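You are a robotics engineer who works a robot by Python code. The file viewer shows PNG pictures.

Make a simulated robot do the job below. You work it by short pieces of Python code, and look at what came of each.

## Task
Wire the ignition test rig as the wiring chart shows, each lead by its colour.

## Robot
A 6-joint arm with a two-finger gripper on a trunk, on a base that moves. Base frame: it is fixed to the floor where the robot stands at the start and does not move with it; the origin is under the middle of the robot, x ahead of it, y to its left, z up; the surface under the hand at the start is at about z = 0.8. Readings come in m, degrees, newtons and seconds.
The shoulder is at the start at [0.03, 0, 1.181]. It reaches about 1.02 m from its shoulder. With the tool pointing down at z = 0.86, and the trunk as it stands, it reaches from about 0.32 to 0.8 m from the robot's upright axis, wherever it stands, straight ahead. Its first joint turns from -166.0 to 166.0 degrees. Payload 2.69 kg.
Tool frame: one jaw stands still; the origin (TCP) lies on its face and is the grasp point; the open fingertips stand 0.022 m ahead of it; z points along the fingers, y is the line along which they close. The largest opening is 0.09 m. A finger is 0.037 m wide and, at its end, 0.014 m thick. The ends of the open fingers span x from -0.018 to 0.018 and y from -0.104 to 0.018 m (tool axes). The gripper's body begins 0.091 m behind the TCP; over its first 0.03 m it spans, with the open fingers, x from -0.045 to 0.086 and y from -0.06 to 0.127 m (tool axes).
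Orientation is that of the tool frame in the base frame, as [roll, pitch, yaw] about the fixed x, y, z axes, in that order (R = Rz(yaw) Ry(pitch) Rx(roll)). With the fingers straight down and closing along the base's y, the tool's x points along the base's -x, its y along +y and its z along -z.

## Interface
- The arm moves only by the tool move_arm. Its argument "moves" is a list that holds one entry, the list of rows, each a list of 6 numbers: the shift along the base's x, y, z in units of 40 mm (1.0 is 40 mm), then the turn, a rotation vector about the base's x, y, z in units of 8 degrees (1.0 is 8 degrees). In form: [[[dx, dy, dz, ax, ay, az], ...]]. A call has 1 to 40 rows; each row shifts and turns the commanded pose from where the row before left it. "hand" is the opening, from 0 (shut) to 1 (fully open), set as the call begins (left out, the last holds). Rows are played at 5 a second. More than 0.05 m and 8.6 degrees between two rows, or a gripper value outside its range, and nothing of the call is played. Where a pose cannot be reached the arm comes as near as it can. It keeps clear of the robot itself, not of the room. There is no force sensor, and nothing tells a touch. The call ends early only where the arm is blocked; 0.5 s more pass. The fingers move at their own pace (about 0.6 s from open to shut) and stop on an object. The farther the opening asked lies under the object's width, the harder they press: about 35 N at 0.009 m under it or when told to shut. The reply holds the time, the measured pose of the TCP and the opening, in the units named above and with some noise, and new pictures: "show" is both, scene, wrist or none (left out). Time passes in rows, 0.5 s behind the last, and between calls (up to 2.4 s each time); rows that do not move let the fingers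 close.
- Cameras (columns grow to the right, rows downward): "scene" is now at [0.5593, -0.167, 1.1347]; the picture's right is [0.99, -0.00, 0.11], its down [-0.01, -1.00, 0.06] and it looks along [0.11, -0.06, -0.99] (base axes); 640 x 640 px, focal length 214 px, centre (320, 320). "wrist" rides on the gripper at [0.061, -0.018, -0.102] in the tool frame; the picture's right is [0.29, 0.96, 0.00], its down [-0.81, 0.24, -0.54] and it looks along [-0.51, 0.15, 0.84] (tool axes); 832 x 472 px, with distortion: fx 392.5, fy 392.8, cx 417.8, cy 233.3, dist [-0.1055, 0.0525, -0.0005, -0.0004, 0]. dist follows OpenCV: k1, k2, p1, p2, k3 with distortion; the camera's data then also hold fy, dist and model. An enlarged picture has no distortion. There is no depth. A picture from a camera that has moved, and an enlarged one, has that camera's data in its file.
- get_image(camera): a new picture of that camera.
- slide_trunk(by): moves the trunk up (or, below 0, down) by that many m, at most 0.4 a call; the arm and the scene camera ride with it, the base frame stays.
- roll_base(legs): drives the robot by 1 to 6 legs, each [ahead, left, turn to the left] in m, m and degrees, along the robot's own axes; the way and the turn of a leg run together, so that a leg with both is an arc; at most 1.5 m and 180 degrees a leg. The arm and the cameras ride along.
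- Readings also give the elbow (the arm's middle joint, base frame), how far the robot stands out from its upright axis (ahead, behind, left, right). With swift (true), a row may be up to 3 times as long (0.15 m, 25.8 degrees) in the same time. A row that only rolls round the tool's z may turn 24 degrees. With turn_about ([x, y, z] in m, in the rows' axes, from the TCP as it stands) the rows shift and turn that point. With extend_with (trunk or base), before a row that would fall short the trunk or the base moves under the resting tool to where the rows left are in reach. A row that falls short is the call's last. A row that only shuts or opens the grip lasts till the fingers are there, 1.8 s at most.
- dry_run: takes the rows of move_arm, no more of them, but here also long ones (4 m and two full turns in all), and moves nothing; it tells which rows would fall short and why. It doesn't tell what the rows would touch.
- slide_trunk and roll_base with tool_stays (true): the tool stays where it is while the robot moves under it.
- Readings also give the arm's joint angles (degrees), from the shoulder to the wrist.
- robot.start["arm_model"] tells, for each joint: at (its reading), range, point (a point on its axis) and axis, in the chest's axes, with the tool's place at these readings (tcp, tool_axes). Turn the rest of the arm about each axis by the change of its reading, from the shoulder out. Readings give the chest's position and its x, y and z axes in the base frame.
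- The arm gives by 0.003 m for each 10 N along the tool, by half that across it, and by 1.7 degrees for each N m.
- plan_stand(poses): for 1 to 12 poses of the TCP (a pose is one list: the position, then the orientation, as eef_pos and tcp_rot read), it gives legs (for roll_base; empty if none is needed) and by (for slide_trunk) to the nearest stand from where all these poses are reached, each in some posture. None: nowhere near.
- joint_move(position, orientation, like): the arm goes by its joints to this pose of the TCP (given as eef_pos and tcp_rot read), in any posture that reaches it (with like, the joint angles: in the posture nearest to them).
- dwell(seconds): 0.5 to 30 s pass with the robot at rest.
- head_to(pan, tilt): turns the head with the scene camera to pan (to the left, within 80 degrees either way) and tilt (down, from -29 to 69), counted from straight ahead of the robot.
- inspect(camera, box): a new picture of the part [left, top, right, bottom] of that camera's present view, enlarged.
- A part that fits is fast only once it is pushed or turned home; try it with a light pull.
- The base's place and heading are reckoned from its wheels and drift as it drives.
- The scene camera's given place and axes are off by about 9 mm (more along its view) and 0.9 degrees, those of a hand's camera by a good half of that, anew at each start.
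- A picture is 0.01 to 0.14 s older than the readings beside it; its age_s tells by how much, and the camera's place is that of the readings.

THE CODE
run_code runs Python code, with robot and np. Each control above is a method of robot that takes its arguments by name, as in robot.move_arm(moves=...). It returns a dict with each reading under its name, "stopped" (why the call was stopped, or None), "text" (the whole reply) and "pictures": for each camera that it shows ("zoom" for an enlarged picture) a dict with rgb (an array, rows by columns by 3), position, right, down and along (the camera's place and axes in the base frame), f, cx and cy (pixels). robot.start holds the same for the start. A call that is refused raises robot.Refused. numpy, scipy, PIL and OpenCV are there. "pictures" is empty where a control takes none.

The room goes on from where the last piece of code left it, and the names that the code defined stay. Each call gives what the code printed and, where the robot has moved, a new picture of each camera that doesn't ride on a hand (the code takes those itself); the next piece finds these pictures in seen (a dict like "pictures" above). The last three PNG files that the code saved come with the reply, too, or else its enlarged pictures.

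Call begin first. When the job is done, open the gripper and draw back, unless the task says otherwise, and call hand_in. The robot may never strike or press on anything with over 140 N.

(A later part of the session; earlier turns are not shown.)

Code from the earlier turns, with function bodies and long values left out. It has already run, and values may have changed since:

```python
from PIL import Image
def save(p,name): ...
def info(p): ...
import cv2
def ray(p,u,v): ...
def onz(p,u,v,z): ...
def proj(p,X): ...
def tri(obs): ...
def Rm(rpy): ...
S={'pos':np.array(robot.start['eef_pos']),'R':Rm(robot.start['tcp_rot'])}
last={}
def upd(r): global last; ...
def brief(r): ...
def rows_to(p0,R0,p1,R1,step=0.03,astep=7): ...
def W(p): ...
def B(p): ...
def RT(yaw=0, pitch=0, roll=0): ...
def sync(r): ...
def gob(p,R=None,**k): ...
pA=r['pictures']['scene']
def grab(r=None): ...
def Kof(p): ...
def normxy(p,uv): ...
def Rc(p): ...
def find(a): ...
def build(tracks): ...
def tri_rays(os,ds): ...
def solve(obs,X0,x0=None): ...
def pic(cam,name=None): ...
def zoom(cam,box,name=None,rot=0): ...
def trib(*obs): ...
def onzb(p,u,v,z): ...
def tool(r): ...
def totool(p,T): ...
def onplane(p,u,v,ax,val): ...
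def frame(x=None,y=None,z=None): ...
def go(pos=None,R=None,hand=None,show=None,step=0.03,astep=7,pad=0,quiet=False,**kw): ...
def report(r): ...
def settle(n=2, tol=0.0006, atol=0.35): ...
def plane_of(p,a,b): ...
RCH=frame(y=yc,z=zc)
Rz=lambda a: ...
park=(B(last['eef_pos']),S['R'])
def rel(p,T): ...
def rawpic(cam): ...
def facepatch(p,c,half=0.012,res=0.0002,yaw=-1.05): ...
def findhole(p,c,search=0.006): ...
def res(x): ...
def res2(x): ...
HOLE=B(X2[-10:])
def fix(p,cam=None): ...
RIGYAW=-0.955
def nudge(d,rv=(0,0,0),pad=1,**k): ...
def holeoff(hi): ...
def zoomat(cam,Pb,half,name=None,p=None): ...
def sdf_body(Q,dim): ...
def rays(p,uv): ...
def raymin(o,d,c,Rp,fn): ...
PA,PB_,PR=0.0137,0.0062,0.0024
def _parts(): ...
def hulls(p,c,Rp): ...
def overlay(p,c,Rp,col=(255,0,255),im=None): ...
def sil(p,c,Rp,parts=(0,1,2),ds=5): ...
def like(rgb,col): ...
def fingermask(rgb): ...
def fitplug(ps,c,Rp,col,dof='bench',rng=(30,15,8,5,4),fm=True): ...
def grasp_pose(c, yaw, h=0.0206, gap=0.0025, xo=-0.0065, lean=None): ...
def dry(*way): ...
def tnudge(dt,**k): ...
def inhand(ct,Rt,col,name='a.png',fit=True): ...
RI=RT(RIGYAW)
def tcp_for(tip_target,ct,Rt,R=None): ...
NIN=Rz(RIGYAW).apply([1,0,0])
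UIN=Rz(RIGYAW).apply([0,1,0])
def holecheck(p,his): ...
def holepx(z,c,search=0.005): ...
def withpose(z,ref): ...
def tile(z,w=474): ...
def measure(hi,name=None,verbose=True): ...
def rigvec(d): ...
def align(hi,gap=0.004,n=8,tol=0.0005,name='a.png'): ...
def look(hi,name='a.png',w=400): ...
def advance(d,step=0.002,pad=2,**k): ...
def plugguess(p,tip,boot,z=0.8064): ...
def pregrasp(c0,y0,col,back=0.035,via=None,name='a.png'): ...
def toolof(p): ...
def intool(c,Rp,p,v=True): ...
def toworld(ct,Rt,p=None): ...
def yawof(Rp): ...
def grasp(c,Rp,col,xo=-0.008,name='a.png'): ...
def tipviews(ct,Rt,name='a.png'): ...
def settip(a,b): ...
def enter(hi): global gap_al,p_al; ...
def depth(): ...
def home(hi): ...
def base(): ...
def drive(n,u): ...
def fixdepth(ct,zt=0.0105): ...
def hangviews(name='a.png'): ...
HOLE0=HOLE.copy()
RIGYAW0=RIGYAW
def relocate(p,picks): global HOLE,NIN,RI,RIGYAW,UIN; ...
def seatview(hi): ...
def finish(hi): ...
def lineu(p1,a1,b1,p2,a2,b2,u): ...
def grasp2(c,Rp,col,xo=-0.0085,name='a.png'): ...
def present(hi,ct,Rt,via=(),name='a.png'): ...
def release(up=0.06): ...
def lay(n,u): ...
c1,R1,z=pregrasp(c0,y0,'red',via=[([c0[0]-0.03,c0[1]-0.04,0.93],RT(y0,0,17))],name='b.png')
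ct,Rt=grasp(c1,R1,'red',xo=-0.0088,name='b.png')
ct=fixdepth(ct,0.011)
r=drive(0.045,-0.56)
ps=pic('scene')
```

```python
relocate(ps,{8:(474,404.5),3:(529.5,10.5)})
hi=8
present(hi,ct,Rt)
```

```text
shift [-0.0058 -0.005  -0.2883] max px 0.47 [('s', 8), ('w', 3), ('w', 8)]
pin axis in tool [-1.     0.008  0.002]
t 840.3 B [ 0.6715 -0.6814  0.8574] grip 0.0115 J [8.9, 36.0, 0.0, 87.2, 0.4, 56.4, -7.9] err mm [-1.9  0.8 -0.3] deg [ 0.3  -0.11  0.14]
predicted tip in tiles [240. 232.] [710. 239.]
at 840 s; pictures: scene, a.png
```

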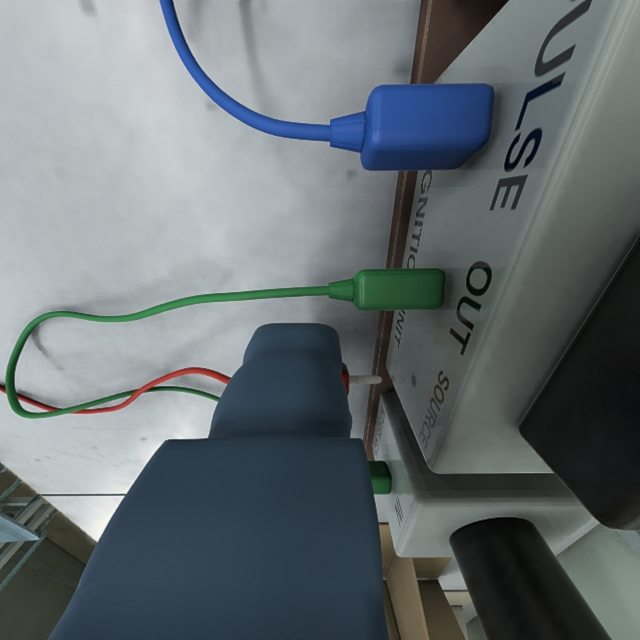

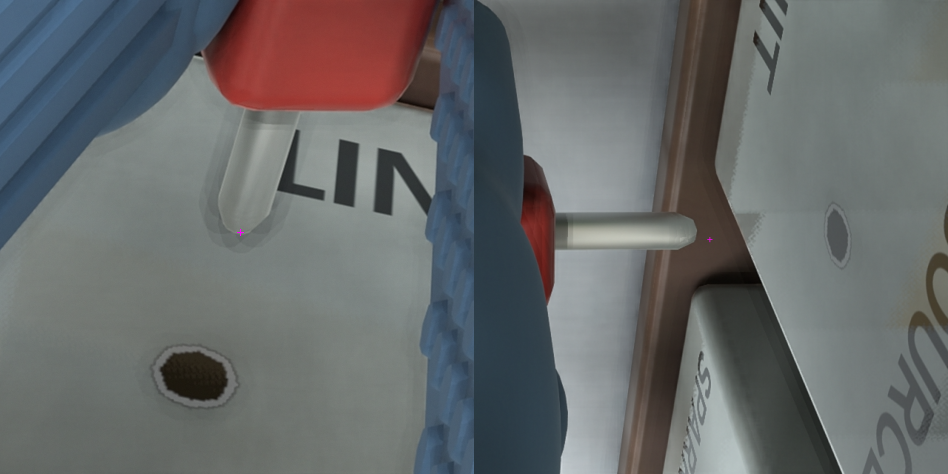

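```python
settip((240,225),(695,231)); enter(hi)
```

```text
tip in tool [-34.   -7.7  11.5] miss [0.0005, 0.0005]
hole-tip mm (gap,u,z) [13.49 -0.07  0.67] miss [0.0005, 0.0005] dia 4.4 4.5 contrast 0.25 0.71
hole-tip mm (gap,u,z) [ 4.21 -0.21 -0.15] miss [0.0006, 0.0006] dia 4.5 4.5 contrast 0.42 0.82
t 842.5 B [ 0.6883 -0.6823  0.8575] grip 0.0115 J [8.7, 38.0, 0.0, 83.4, 0.4, 58.2, -7.7] err mm [-1.2  0.4 -0.9] deg [ 0.3  -0.21  0.14]
advance [ 7.7 -0.  -0.6]
at 843 s; pictures: scene, a.png
```

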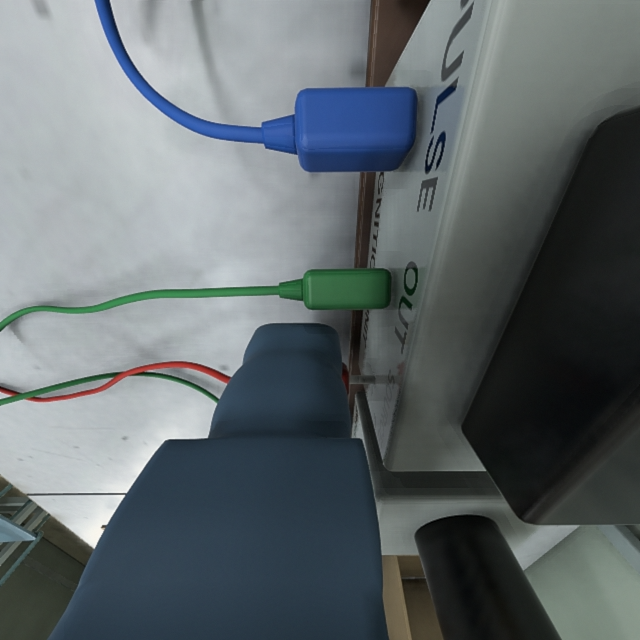

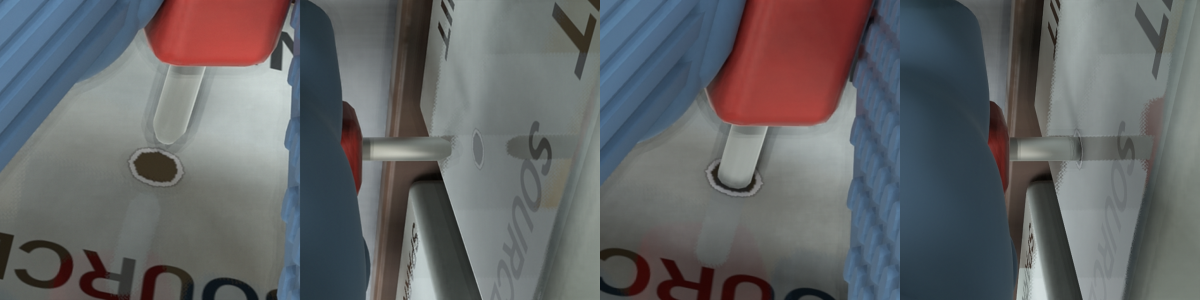

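```python
if finish(hi):
    gob([0.56,-0.68,1.0],RT(),pad=1); ps=pic('scene')
```

```text
depth 9.6
depth 13.4
depth 13.6
depth relaxed 13.4
t 847.5 B [ 0.6982 -0.6827  0.858 ] grip 0.0115 J [8.6, 39.7, 0.0, 80.4, 0.4, 59.6, -7.5] err mm [-3.1  0.2 -0.4] deg [ 0.3  -0.21  0.14]
t 858.1 B [ 0.5577 -0.6783  0.9973] grip 0.0169 J [10.3, 13.5, 0.0, 99.9, 0.2, 66.2, -10.2] err mm [-2.3  1.7 -2.7] deg [ 0.1 -0.2 -0.1]
at 858 s; pictures: scene, a.png
```

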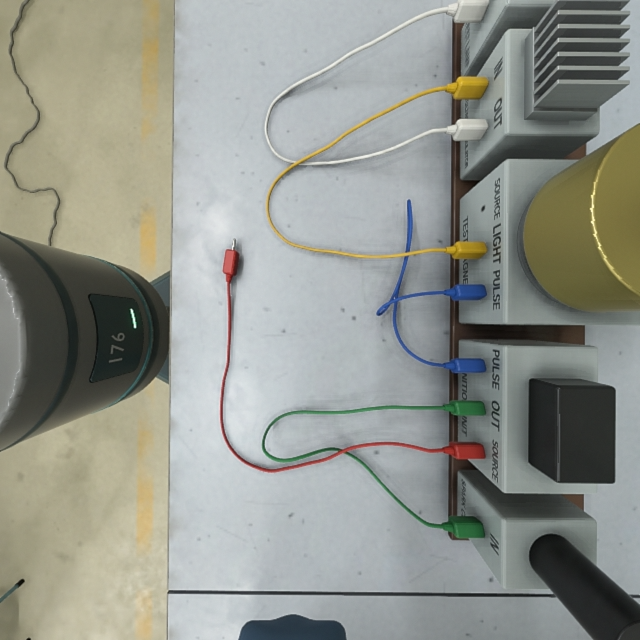

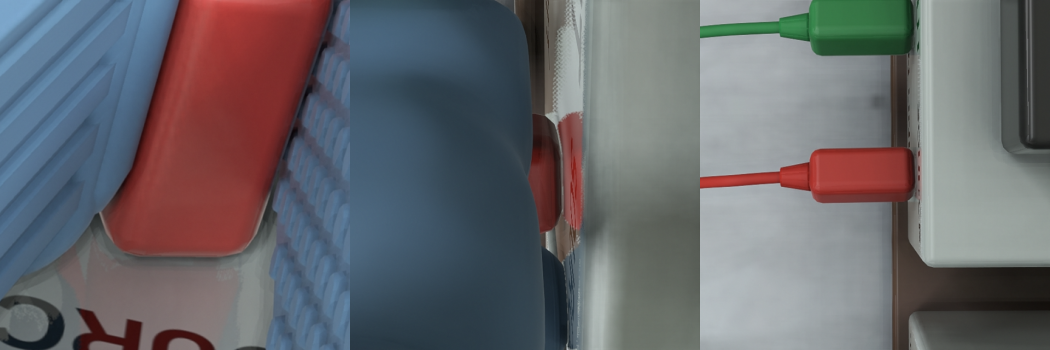

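```python
c0,y0=plugguess(ps,(234,239),(229,282));print(c0,y0)
upd(robot.head_to(pan=-22,tilt=25))
c1,R1,z=pregrasp(c0,y0,'red',via=[([c0[0]+0.015,c0[1]-0.03,0.93],RT(y0,0,10))],name='b.png')
```

```text
len 0.0493
[ 0.4681 -0.4995  0.8064] 82.88940493936984
t 864.6 B [ 0.469  -0.5059  0.8538] grip 0.0189 J [-9.0, 21.7, 0.0, 114.7, 5.7, 60.2, -77.5] err mm [-2.8  0.7 -0.3] deg [0.14 0.29 0.21]
fit [ 0.4684 -0.4985  0.8064] rpy [ 0.   0.  81.2] n [98] med px 0.13
at 865 s; pictures: scene, b.png
```

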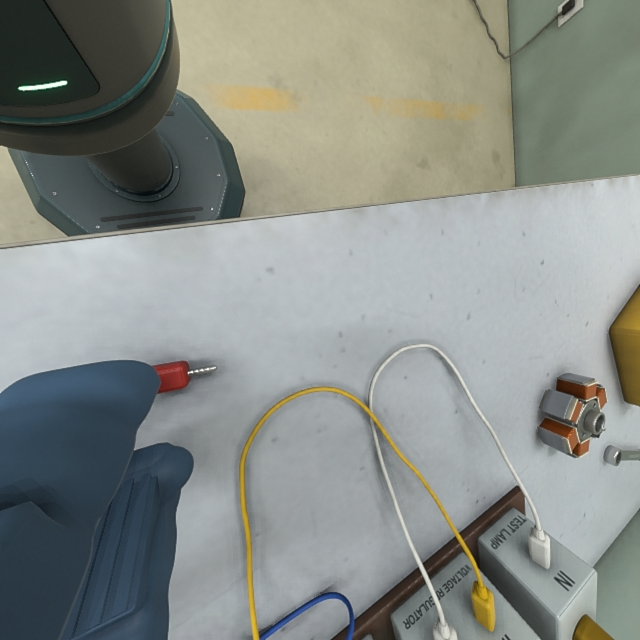

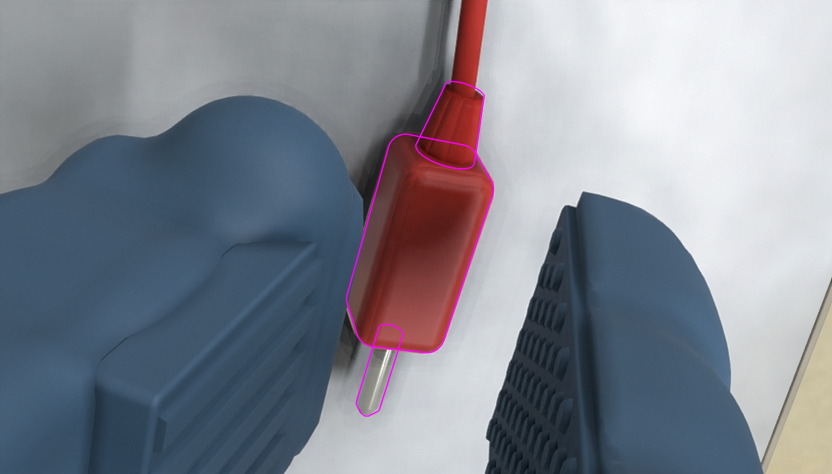

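```python
ct,Rt=grasp(c1,R1,'red',xo=-0.0092,name='b.png'); ct=fixdepth(ct,0.011)
Image.open('b.png').resize((1116,316)).save('b.png')
if 0.011<last['grip_width']<0.0128:
    hi=3
    present(hi,ct,Rt,via=[([0.50,-0.49,0.89],RT(55,0,5)),([0.59,-0.46,0.915],RT(15))])
```

```text
fit [ 0.4688 -0.4992  0.8064] rpy [ 0.  0. 81.] n [98] med px 0.5
   in tool: centre mm [ -7.7 -11.1  23.9] axis [-1.    -0.008  0.003] TCPz 0.8325
fit [ 0.4689 -0.4975  0.8064] rpy [ 0.   0.  80.9] n [112] med px 0.5
   in tool: centre mm [-10.4  -9.9  28.2] axis [-1.    -0.007  0.005] TCPz 0.8361
fit [ 0.468  -0.5003  0.8064] rpy [ 0.   0.  80.9] n [128] med px 0.46
   in tool: centre mm [-10.   -9.2  15.6] axis [-1.    -0.007  0.003] TCPz 0.824
fit [ 0.4698 -0.4998  0.8064] rpy [ 0.   0.  81.6] n [73] med px 0.04
   in tool: centre mm [-9.3 -8.7 14.1] axis [-1.     0.004  0.007] TCPz 0.8224
t 871.2 B [ 0.4642 -0.5092  0.8223] grip 0.0151 J [-8.5, 24.2, 0.0, 117.1, 6.4, 55.4, -77.2] err mm [-1.1 -1.1 -0.5] deg [0.17 0.48 0.19]
t 872.6 B [ 0.4642 -0.5087  0.8221] grip 0.0118 J [-8.6, 24.2, 0.0, 117.1, 6.4, 55.5, -77.1] err mm [-1.1 -0.6 -0.7] deg [0.08 0.49 0.19]
fit [ 0.4672 -0.4982  0.8064] rpy [ 0.   0.  81.6] n [70] med px 0.47
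   in tool: centre mm [-10.2  -7.8  13.8] axis [-1.     0.004  0.007] TCPz 0.8219
t 873.9 B [ 0.4644 -0.5081  0.8524] grip 0.0118 J [-8.6, 21.4, 0.0, 115.8, 6.1, 59.5, -76.6] err mm [-1.  -0.  -0.4] deg [0.08 0.49 0.19]
pin axis in tool [-1.     0.004  0.007]
t 882.8 B [ 0.6745 -0.4532  0.8568] grip 0.0118 J [-12.6, 37.5, 0.0, 84.6, 0.2, 57.5, 13.8] err mm [-2.2 -0.8 -0.7] deg [ 0.2  -0.1   0.04]
predicted tip in tiles [243. 231.] [710. 236.]
at 883 s; pictures: scene, b.png, a.png
```

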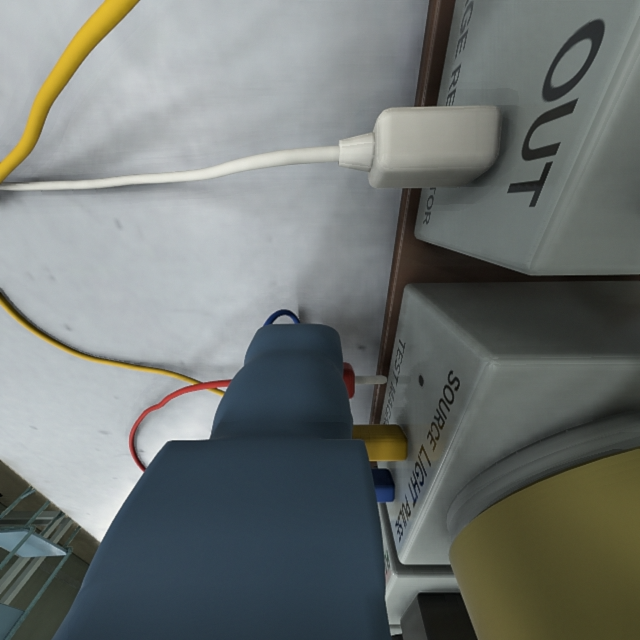

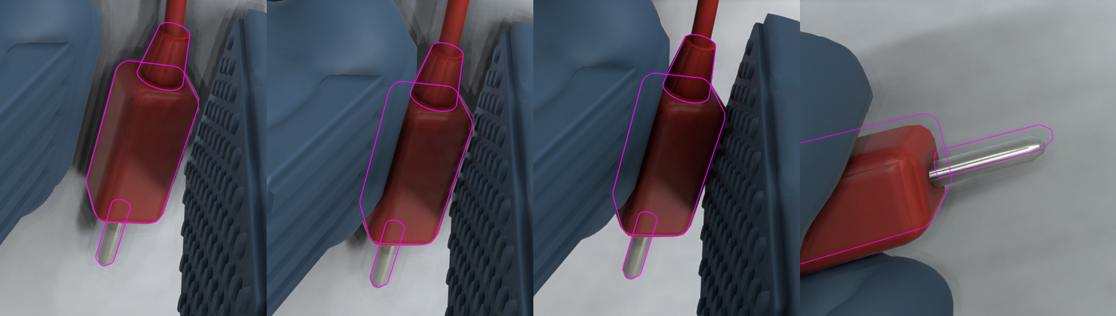

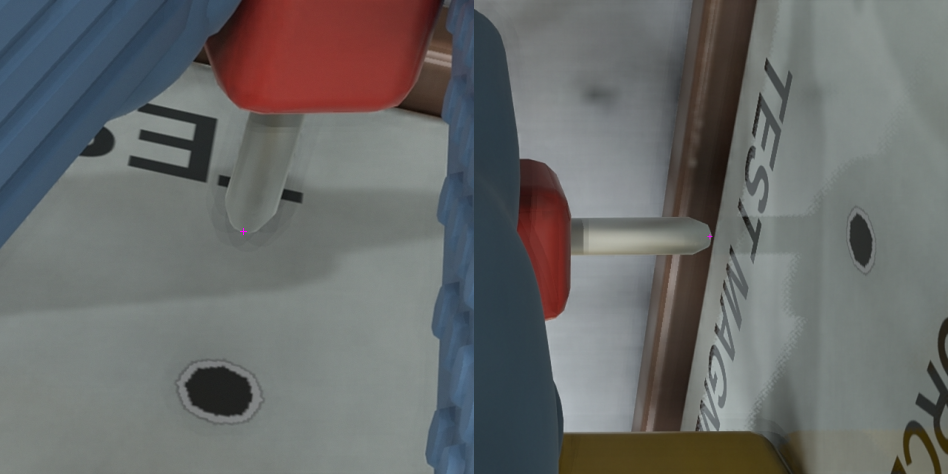

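```python
settip((246,225),(709,236)); enter(hi)
```

```text
tip in tool [-36.3  -7.9  11.4] miss [0.0002, 0.0002]
hole-tip mm (gap,u,z) [13.22  1.36  2.14] miss [0.0001, 0.0001] dia 4.5 4.5 contrast 0.28 0.38
hole-tip mm (gap,u,z) [ 5.44 -0.99 -0.65] miss [0.0002, 0.0002] dia 4.4 4.5 contrast 0.29 0.47
hole-tip mm (gap,u,z) [ 3.94 -0.45  0.05] miss [0.0002, 0.0002] dia 4.5 4.5 contrast 0.32 0.5
t 885.9 B [ 0.691  -0.4526  0.8585] grip 0.0118 J [-12.3, 39.5, 0.0, 80.6, 0.2, 59.5, 13.5] err mm [-2.1 -0.4 -0.6] deg [ 0.2  -0.1   0.14]
advance [ 7.4 -1.6  1.4]
at 886 s; pictures: scene, a.png
```

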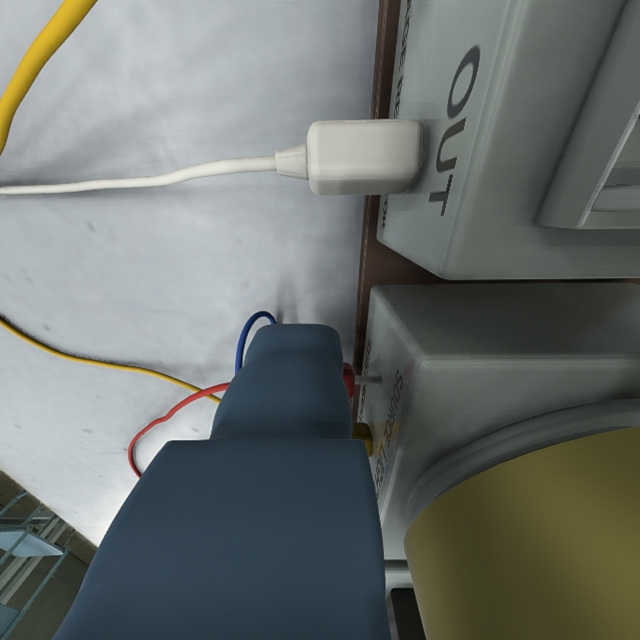

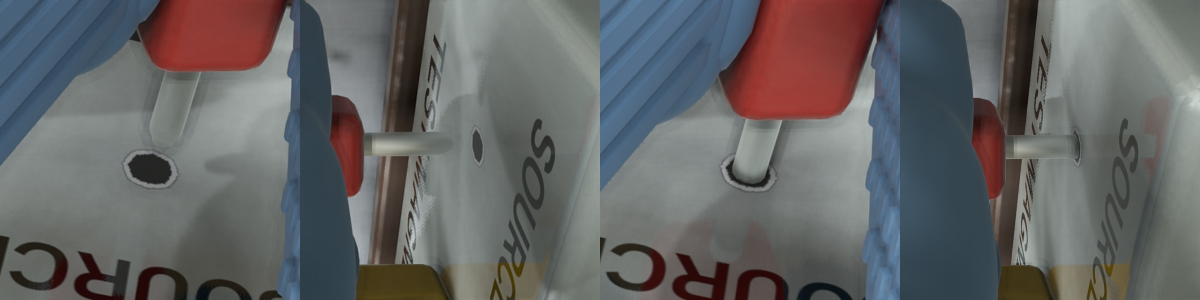

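```python
if finish(hi):
    gob([0.58,-0.62,1.07],RT(),pad=1,hand=0.4); ps=pic('scene'); pdone=ps
    zoom('scene',[200,110,560,470],'b.png',1)
```

```text
depth 7.9
depth 14.4
depth 14.5
depth relaxed 14.3
t 890.9 B [ 0.7019 -0.4533  0.8585] grip 0.0118 J [-12.1, 41.0, 0.0, 77.8, 0.1, 60.8, 13.4] err mm [-3.  -0.8 -0.6] deg [ 0.2  -0.2   0.04]
t 901.8 B [ 0.5794 -0.6212  1.0699] grip 0.0358 J [3.6, 13.4, 0.0, 88.9, 0.3, 77.7, -3.5] err mm [-0.6 -1.2 -0.1] deg [0.3 0.1 0.1]
at 902 s; pictures: scene, a.png, b.png
```

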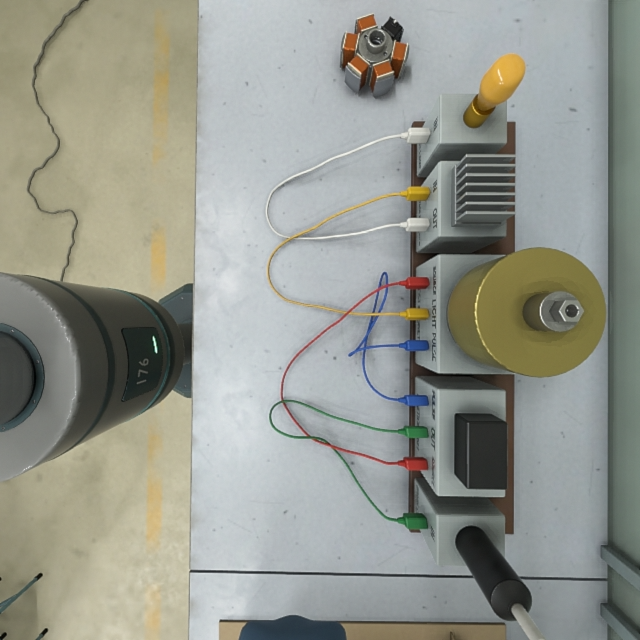

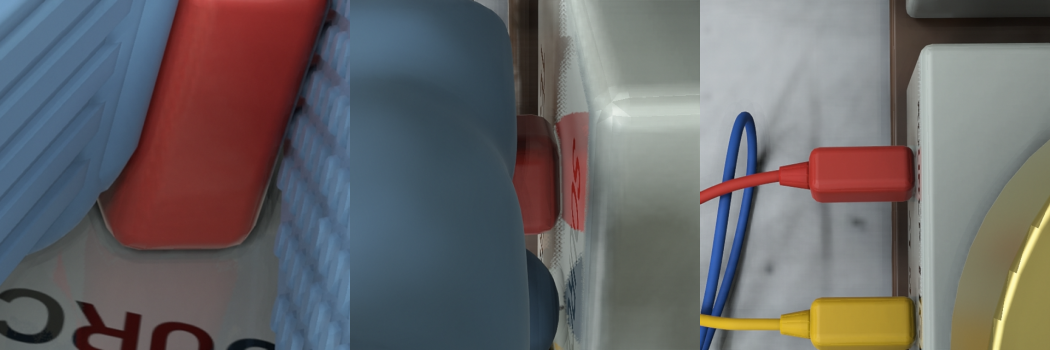

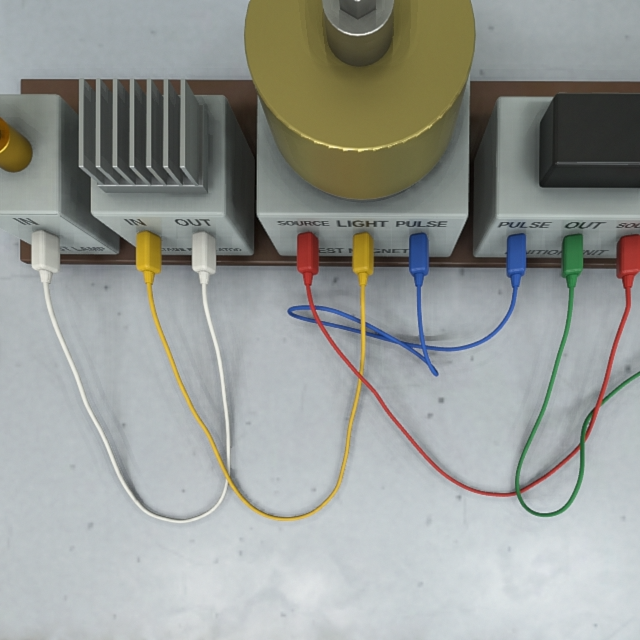

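```python
DYAW=RIGYAW-RIGYAW0
def cur(p): return Rz(DYAW).apply(np.array(p)-HOLE0[4])+HOLE[4]
gob([0.58,-0.70,1.12],RT(),quiet=True)
r=robot.slide_trunk(by=0.10); sync(r)
r=robot.slide_trunk(by=0.26,tool_stays=True); sync(r); report(r); print(r['chest position'])
Rpk=Rz(DYAW)*park[1]; Ppk=cur([0.6485,-0.9995,1.0445]); zt_=B(Rpk.apply([0,0,1])); yt_=B(Rpk.apply([0,1,0]))
print(Ppk)
way=[([0.63,-0.86,1.21],RT(0,0,-15)),(Ppk-zt_*0.09+yt_*0.004,Rpk)]
if dry(*way,(Ppk,Rpk)):
    gob(*way[0],hand=0.3,quiet=True); gob(*way[1],pad=2,step=0.02); settle(1)
    s2=pic('scene'); w2=pic('wrist','w.png')
```

```text
t 909.9 B [ 0.5757 -0.7024  1.2178] grip 0.0358 J [12.6, 25.0, 0.0, 106.1, 0.4, 49.0, -12.6] err mm [0. 0. 0.] deg [0. 0. 0.]
[-0.0948, -0.5851, 1.322]
[ 0.6402 -1.0041  1.0445]
t 913.6 B [ 0.6394 -0.9536  1.1206] grip 0.0265 J [23.3, 47.5, 0.0, 87.7, -44.2, 41.0, 10.1] err mm [-1.   2.   0.2] deg [ 0.2  -0.    0.09]
t 914.8 B [ 0.6411 -0.9555  1.1204] grip 0.0265 J [23.4, 47.6, 0.0, 87.5, -44.0, 41.1, 9.8] err mm [ 0.7  0.1 -0. ] deg [ 0.2  -0.    0.19]
at 915 s; pictures: scene, w.png
```

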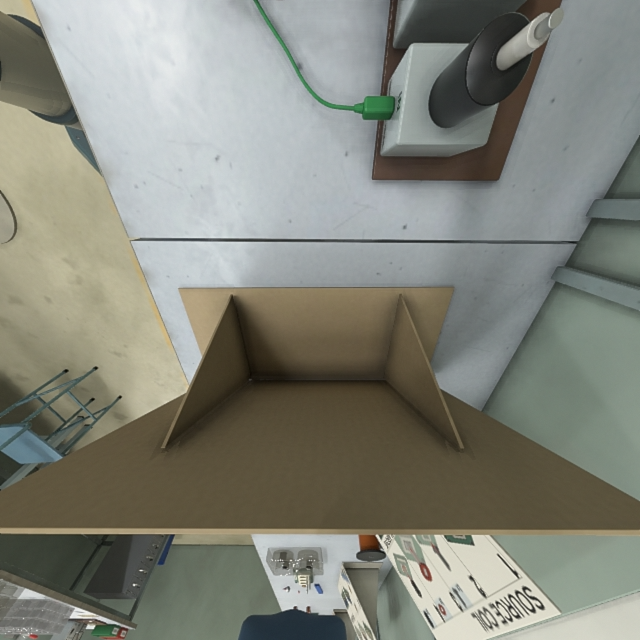

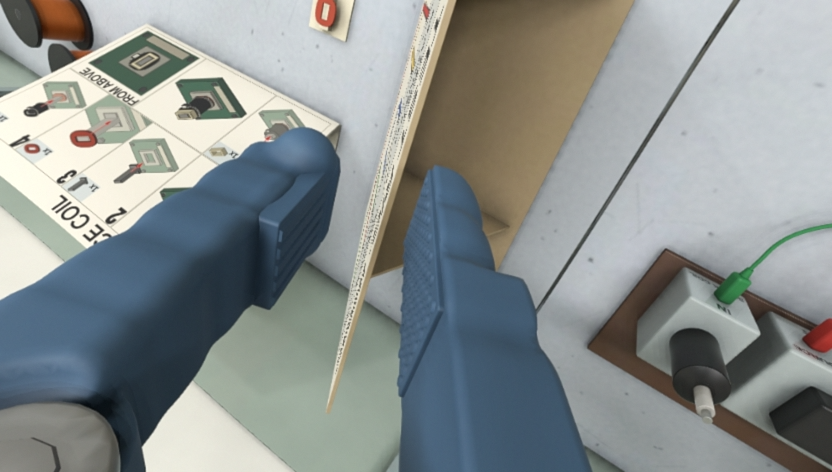

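```python
T=toolof(w2);st=totool(s2,T);wt=totool(w2,T)
print(s2['rgb'][522:538,20].sum(1),s2['rgb'][522:538,620].sum(1)); print(w2['rgb'][10,440:462].sum(1),w2['rgb'][400,324:340].sum(1))
n1,d1=plane_of(st,(20,528),(620,529)); n2,d2=plane_of(wt,(454,10.5),(333.5,400.5))
E=[np.linalg.solve(np.array([n1,n2,[1,0,0]]),[d1,d2,xx]) for xx in(-0.2,0,0.2)];print(E)
if -0.008<E[1][1]<0 and 0.06<E[1][2]<0.08:
    gob(Ppk+yt_*0.004,Rpk,pad=2,step=0.012); w3=pic('wrist','w.png')
```

```text
[243 245 242 244 237 278 412 455 451 454 467 381 191 162 174 174] [234 234 234 237 232 235 227 264 386 428 423 416 434 452 438 432]
[686 634 476 654 654 555 506 508 508 506 508 514 459 280 168 169 164 165
 165 166 174 171] [486 486 478 512 629 558 464 453 454 453 478 478 481 480 481 475]
[array([-0.2   , -0.0045,  0.0642]), array([ 0.    , -0.0035,  0.0633]), array([ 0.2   , -0.0025,  0.0624])]
t 917.0 B [ 0.6414 -1.0006  1.0433] grip 0.0265 J [27.2, 57.2, 0.0, 81.8, -48.1, 36.6, 11.5] err mm [1.3 0.  0.8] deg [ 0.2  -0.    0.09]
at 917 s; pictures: scene, w.png
```

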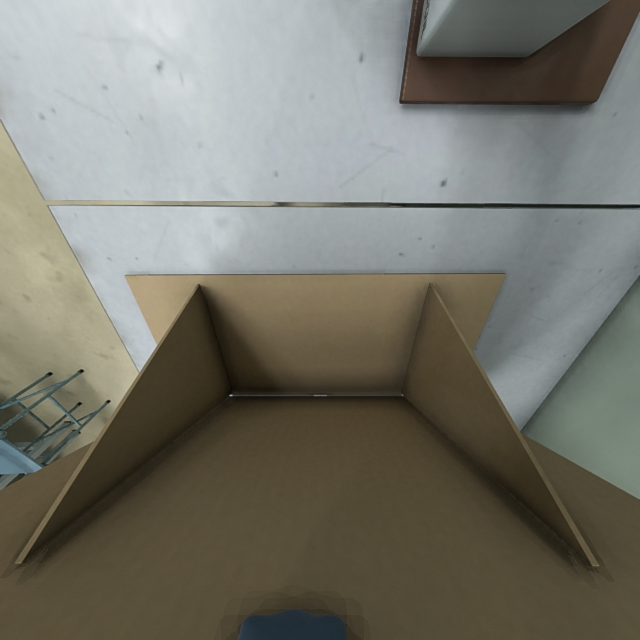

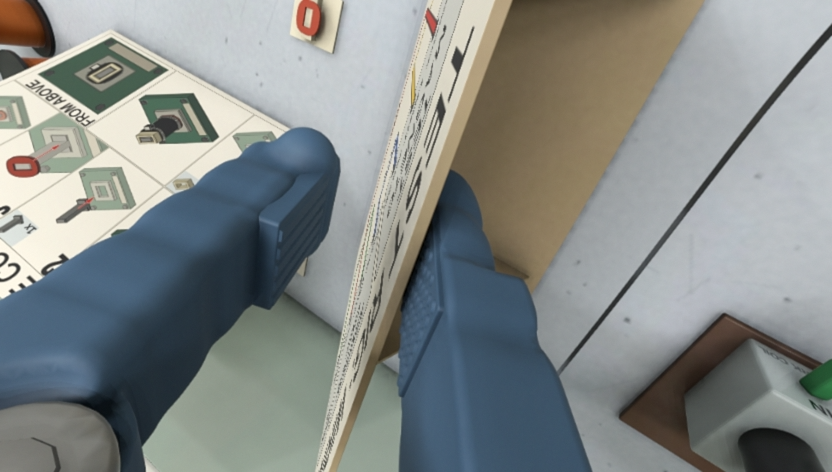

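```python
gob(Ppk+yt_*0.001,Rpk,pad=2)
r=go(hand=0.0,pad=4); zg=toolof(pic('wrist'))[0][2]; zcmd=B(S['pos'])[2]; print('grip z',zg,r['eef_pos'][2],zcmd); sg0=pic('scene')
assert 0.001<r['grip_width']<0.005
RC2=Rz(DYAW)*RCH
Pdst=cur([0.6312,-0.5381,1.0442]); print('original grip place now',Pdst)
way=[([Ppk[0],Ppk[1],1.12],Rpk),([0.56,-0.97,1.12],Rz(45)*RC2),([0.52,-0.94,1.12],RC2),([0.435,-0.75,1.12],RC2),([0.425,Pdst[1],1.12],RC2),([0.425,Pdst[1],1.06],RC2)]
if dry(*way,([0.425,Pdst[1],1.044],RC2),(Pdst,RC2)):
    gob(*way[0],step=0.008,pad=1)
    for Pw,Rw in way[1:5]: gob(Pw,Rw,step=0.015,astep=3)
    w3=pic('wrist','w.png')
```

```text
t 917.9 B [ 0.642  -1.0022  1.0447] grip 0.0265 J [27.3, 57.2, 0.0, 81.5, -47.8, 36.7, 11.1] err mm [1.9 1.  0.7] deg [ 0.2  -0.    0.09]
t 919.5 B [ 0.6423 -1.0024  1.0451] grip 0.003 J [27.4, 57.0, 0.0, 81.9, -48.4, 36.2, 11.8] err mm [2.1 0.8 1.1] deg [ 0.1  -0.5   0.09]
grip z 1.045345230502536 1.0451 1.043999988999637
original grip place now [ 0.6252 -0.5426  1.0442]
t 922.1 B [ 0.6425 -1.0052  1.1204] grip 0.003 J [27.3, 50.0, 0.0, 82.5, -42.6, 41.0, 4.3] err mm [ 2.4 -1.1  0.4] deg [ 0.1  -0.    0.09]
t 925.6 B [ 0.5615 -0.9707  1.1214] grip 0.003 J [27.1, 49.9, 0.0, 82.7, -33.6, 60.8, 36.0] err mm [ 1.5 -0.7  1.4] deg [-0.14 -0.01  0.19]
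t 929.1 B [ 0.5218 -0.9399  1.12  ] grip 0.003 J [31.2, 52.9, 0.0, 76.2, -16.5, 76.9, 64.1] err mm [1.8 0.1 0. ] deg [-0.1   0.1   0.29]
t 932.4 B [ 0.4372 -0.7515  1.1205] grip 0.003 J [17.8, 36.7, 0.0, 111.0, -11.4, 61.2, 78.1] err mm [ 2.2 -1.5  0.5] deg [-0.1   0.1   0.29]
t 936.4 B [ 0.4248 -0.5444  1.1198] grip 0.003 J [-6.2, 34.1, 0.0, 117.2, 2.2, 58.6, 92.4] err mm [-0.2 -1.8 -0.2] deg [-0.2   0.09  0.29]
at 936 s; pictures: scene, w.png
```

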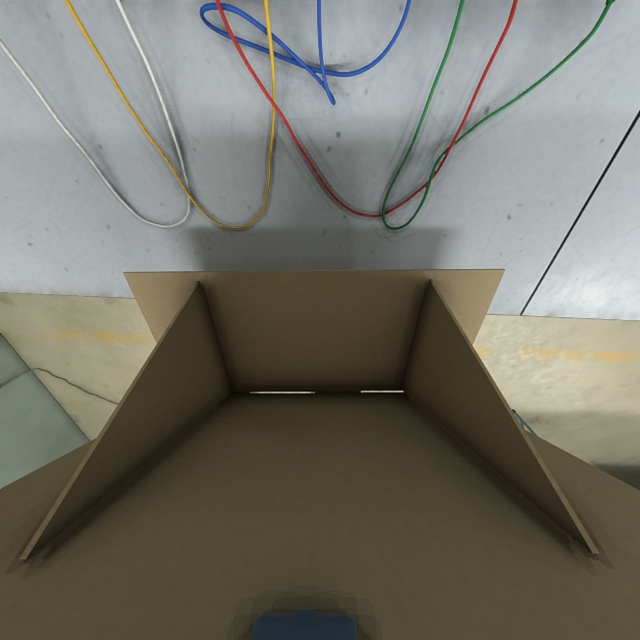

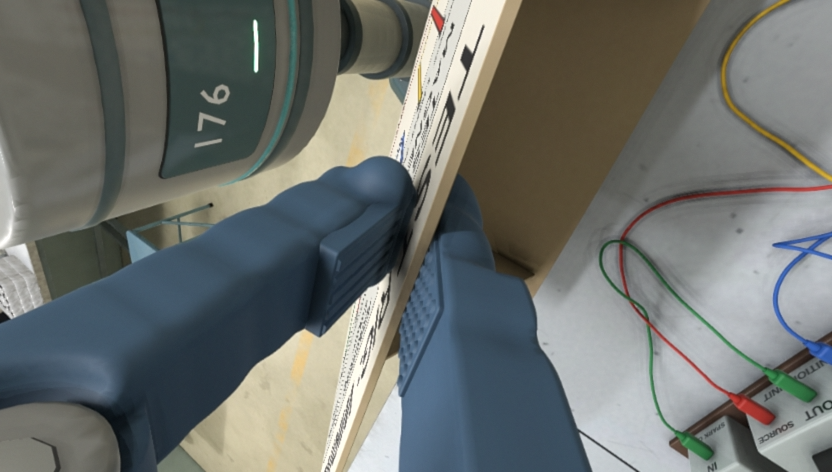

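```python
gob([0.425,Pdst[1],1.052],step=0.012,quiet=True)
gob([0.425,Pdst[1],1.0445],step=0.003,pad=2)
sa_=pic('scene')
gob([0.49,Pdst[1],1.0445],step=0.005,pad=2)
sb_=pic('scene')
Image.fromarray(np.vstack([sa_['rgb'][60:330],sb_['rgb'][60:330]])).resize((960,810)).save('a.png')
```

```text
t 939.0 B [ 0.4254 -0.5437  1.0454] grip 0.003 J [-6.3, 43.4, 0.0, 116.3, 2.2, 50.2, 92.3] err mm [ 0.4 -1.1  0.9] deg [-0.4   0.08  0.39]
t 942.1 B [ 0.4906 -0.5437  1.0446] grip 0.003 J [-5.5, 48.4, 0.0, 103.2, 1.6, 59.0, 92.2] err mm [ 0.6 -1.1  0.1] deg [-0.43  0.78  0.39]
at 942 s; pictures: scene, a.png
```

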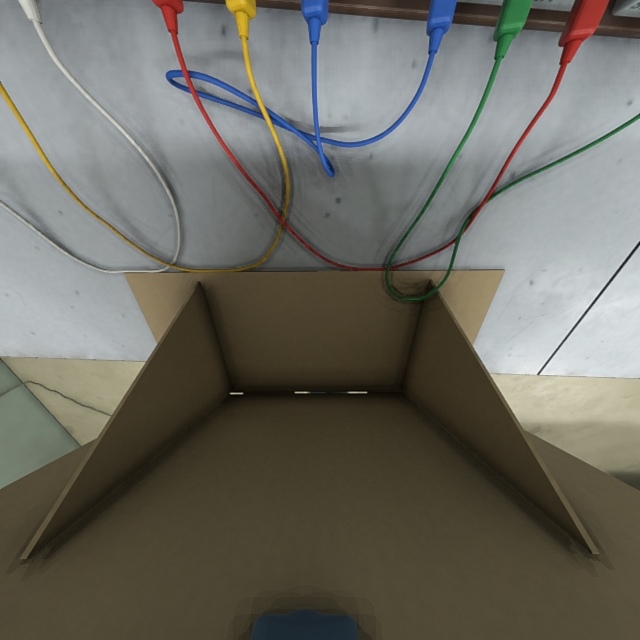

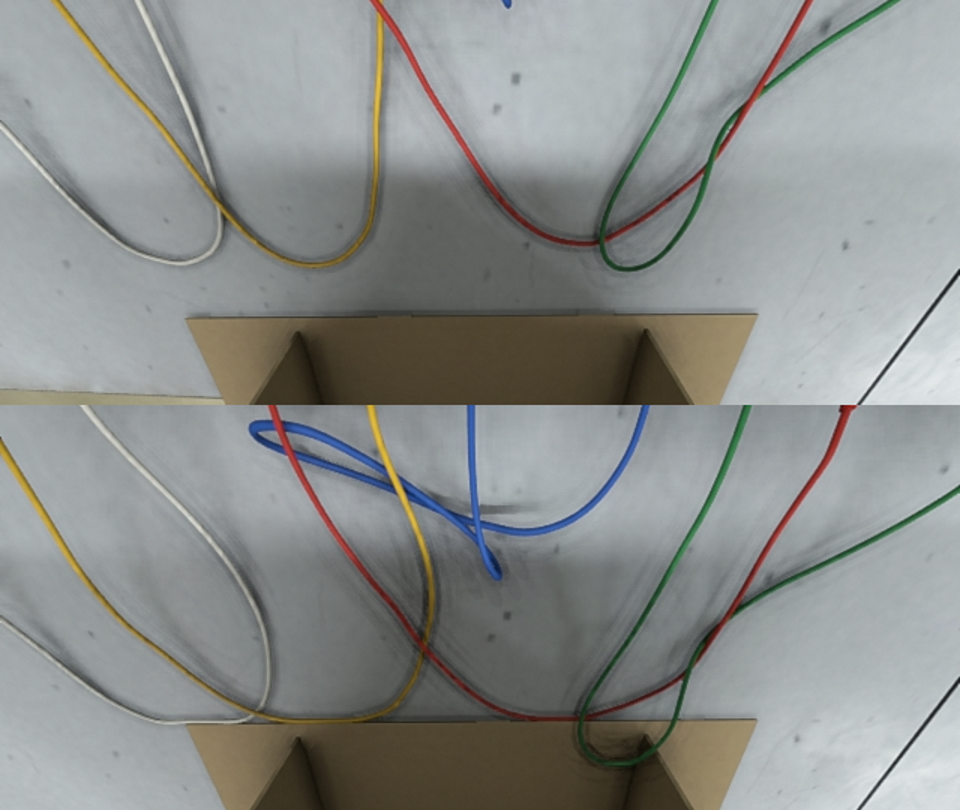

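```python
gob([0.52,Pdst[1],1.045],step=0.005,pad=1)
gob([0.555,Pdst[1],1.045],step=0.005,pad=2)
```

```text
t 943.9 B [ 0.5221 -0.5454  1.0456] grip 0.003 J [-5.1, 50.8, 0.0, 97.1, 1.3, 62.5, 92.1] err mm [ 2.1 -2.9  0.6] deg [-0.32  0.49  0.29]
t 946.0 B [ 0.5553 -0.5432  1.0457] grip 0.003 J [-4.9, 53.8, 0.0, 89.6, 1.2, 66.8, 92.1] err mm [ 0.3 -0.6  0.7] deg [-0.32  0.49  0.29]
at 946 s; pictures: scene
```

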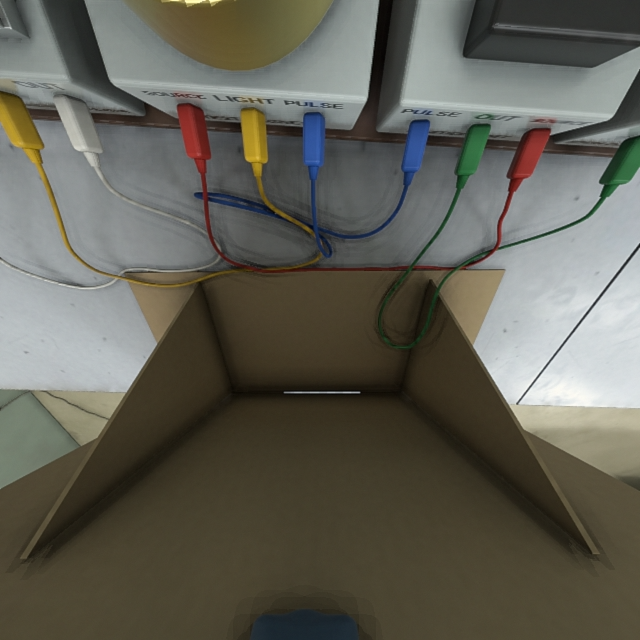

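```python
gob([0.58,Pdst[1],1.045],step=0.005,pad=1)
gob([Pdst[0]-0.021,Pdst[1],1.045],step=0.005,pad=2)
z=zoom('scene',[110,130,530,380],'a.png')
```

```text
t 947.4 B [ 0.5819 -0.5451  1.0459] grip 0.003 J [-4.6, 56.1, 0.0, 84.1, 1.0, 69.7, 91.9] err mm [ 1.9 -2.5  0.9] deg [-0.2   0.09  0.29]
t 948.8 B [ 0.6064 -0.5439  1.0452] grip 0.003 J [-4.5, 58.7, 0.0, 78.0, 0.9, 73.1, 92.0] err mm [ 2.2 -1.3  0.2] deg [-0.4  -0.12  0.19]
at 949 s; pictures: scene, a.png
```

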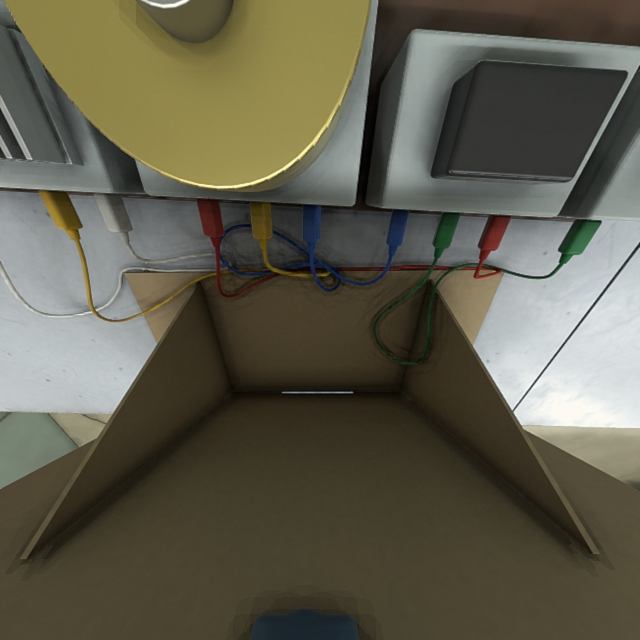

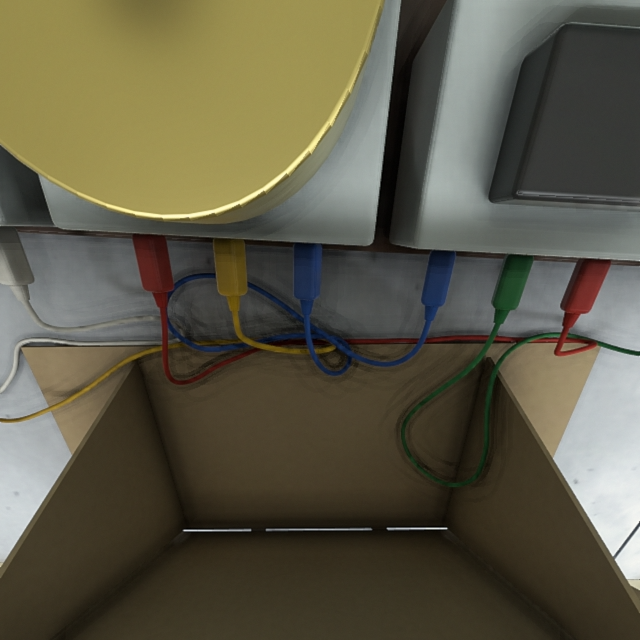

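```python
nudge([0,0,-0.0008],pad=2)
r=go(hand=0.3,pad=4)
zt_=B(S['R'].apply([0,0,1]));yt_=B(S['R'].apply([0,1,0]))
nudge(yt_*0.003,pad=1)
gob(B(S['pos'])-zt_*0.11,step=0.012,pad=1)
gob([0.70,-0.55,1.17],RT(RIGYAW),quiet=True)
upd(robot.dwell(seconds=5))
tiles=[]
for a,b in [(0,2),(3,5),(6,8),(9,9)]:
    c=(HOLE[a]+HOLE[b])/2
    gob(c-NIN*0.03-UIN*0.114+[0,0,1.14-c[2]],RI,pad=3,quiet=True)
    z=zoomat('scene',c-NIN*0.02,54); im=z['rgb'].copy()
    for h in range(a,b+1):   # where the rear of a fully seated plug body should be
        P=np.array([HOLE[h]-NIN*(2*PA)+UIN*s for s in(-0.012,0.012)]);uv=proj(z,W(P))
        for q in uv: cv2.drawMarker(im,tuple(int(round(t)) for t in q),(255,0,255),cv2.MARKER_CROSS,7,1)
    tiles.append(im[:,160:480])
Image.fromarray(np.hstack(tiles)).save('a.png')
gob([0.68,-0.62,1.22],RT(),pad=2,hand=1.0)
pfin=pic('scene')
```

```text
t 951.2 B [ 0.6079 -0.5448  1.0445] grip 0.0268 J [-4.5, 58.9, 0.0, 77.6, 0.9, 73.3, 92.0] err mm [ 3.7 -2.3  0.3] deg [-0.5   0.08  0.39]
t 954.2 B [ 0.6647 -0.5404  1.1372] grip 0.0268 J [-4.3, 58.7, 0.0, 61.4, 0.7, 89.8, 92.0] err mm [ 3.   0.2 -0.8] deg [-0.5   0.08  0.39]
t 972.6 B [ 0.6836 -0.622   1.2219] grip 0.0901 J [3.0, 36.1, 0.0, 85.9, -0.1, 57.5, -2.7] err mm [ 3.6 -2.   1.9] deg [ 0.  -0.2  0.1]
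at 973 s; pictures: scene, a.png
```

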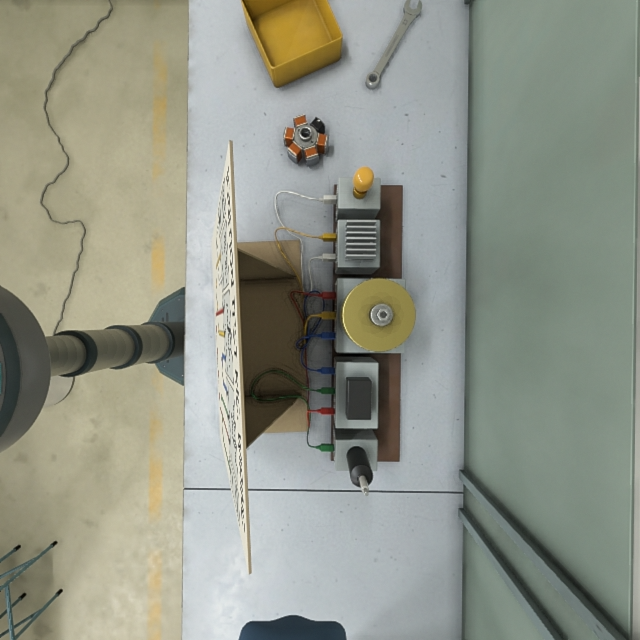

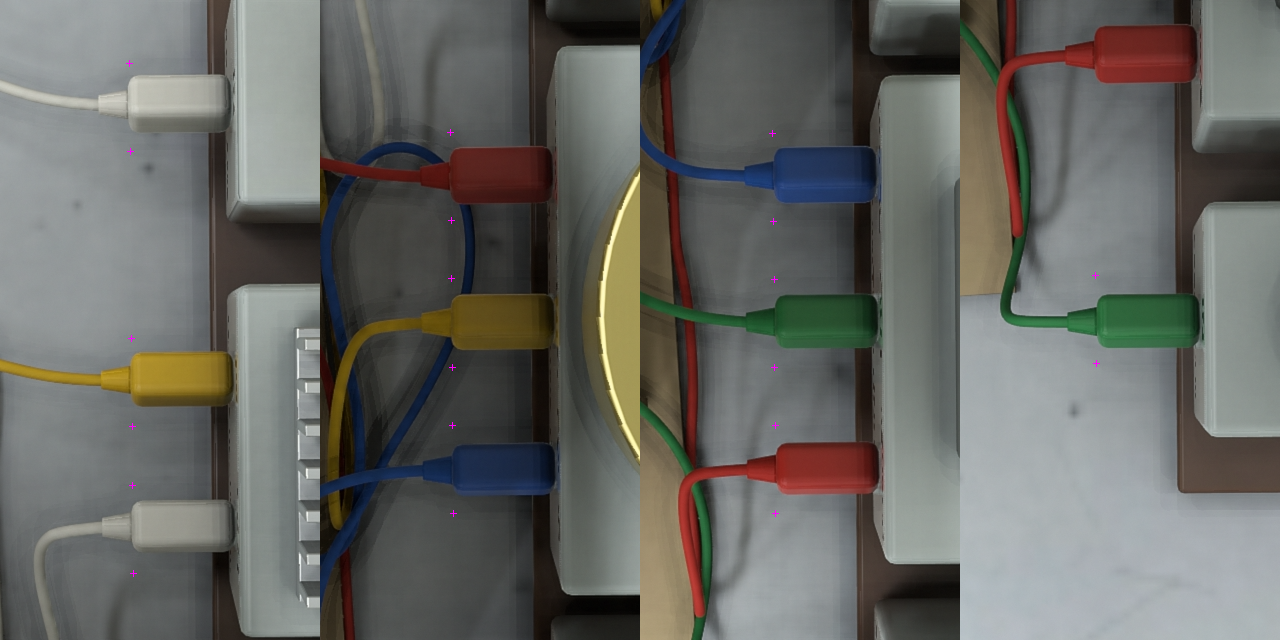

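```python
def cmp(nm,old,new): print(nm,((new-cur(old))*1000).round(0)[:2],'mm')
cmp('chart back L',onzb(pA,314,268,0.804),onzb(pfin,300,240,0.804))
cmp('chart back R',onzb(pA,321,467,0.804),onzb(pfin,306,432,0.804))
cmp('chart top L',onzb(pA,255,195,1.063),onzb(pfin,231,141,1.063))
cmp('stator',onzb(pA,311,158,0.83),onzb(pfin,305,132,0.83))
cmp('wrench',onzb(pA,382,101,0.805),onzb(pfin,373,80,0.805))
cmp('tray',onzb(pA,280,109,0.85),onzb(pfin,277,86,0.85))
gob([0.40,-0.60,1.32],RT(),hand=1.0)
upd(robot.dwell(seconds=3))
upd(robot.head_to(pan=-25,tilt=0))
```

```text
chart back L [-19.  -1.] mm
chart back R [-21.  -6.] mm
chart top L [-20.  -2.] mm
stator [-1.  2.] mm
wrench [-1.  1.] mm
tray [ 2. -2.] mm
t 975.1 B [ 0.4007 -0.6025  1.3199] grip 0.0901 J [2.1, -6.4, 0.0, 129.4, -0.2, 56.5, -1.9] err mm [ 0.7 -2.5 -0.1] deg [-0.2 -0.4 -0. ]
at 979 s; pictures: scene
```

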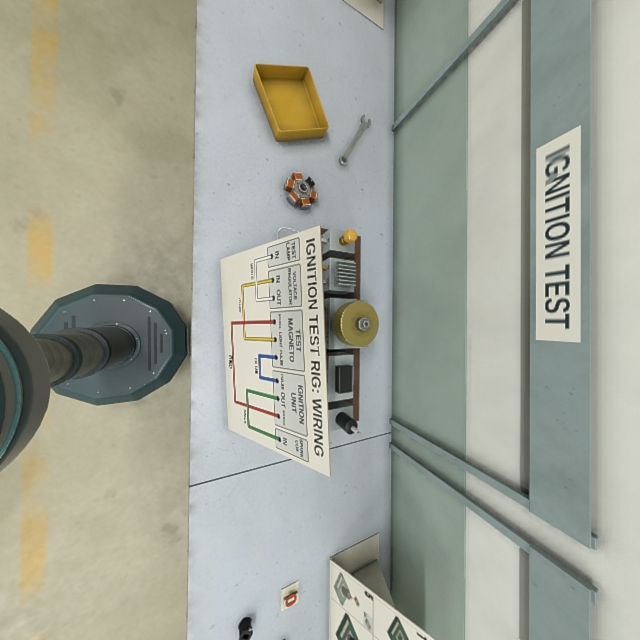

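Request:
hand_in()

```text
Handed in.
```

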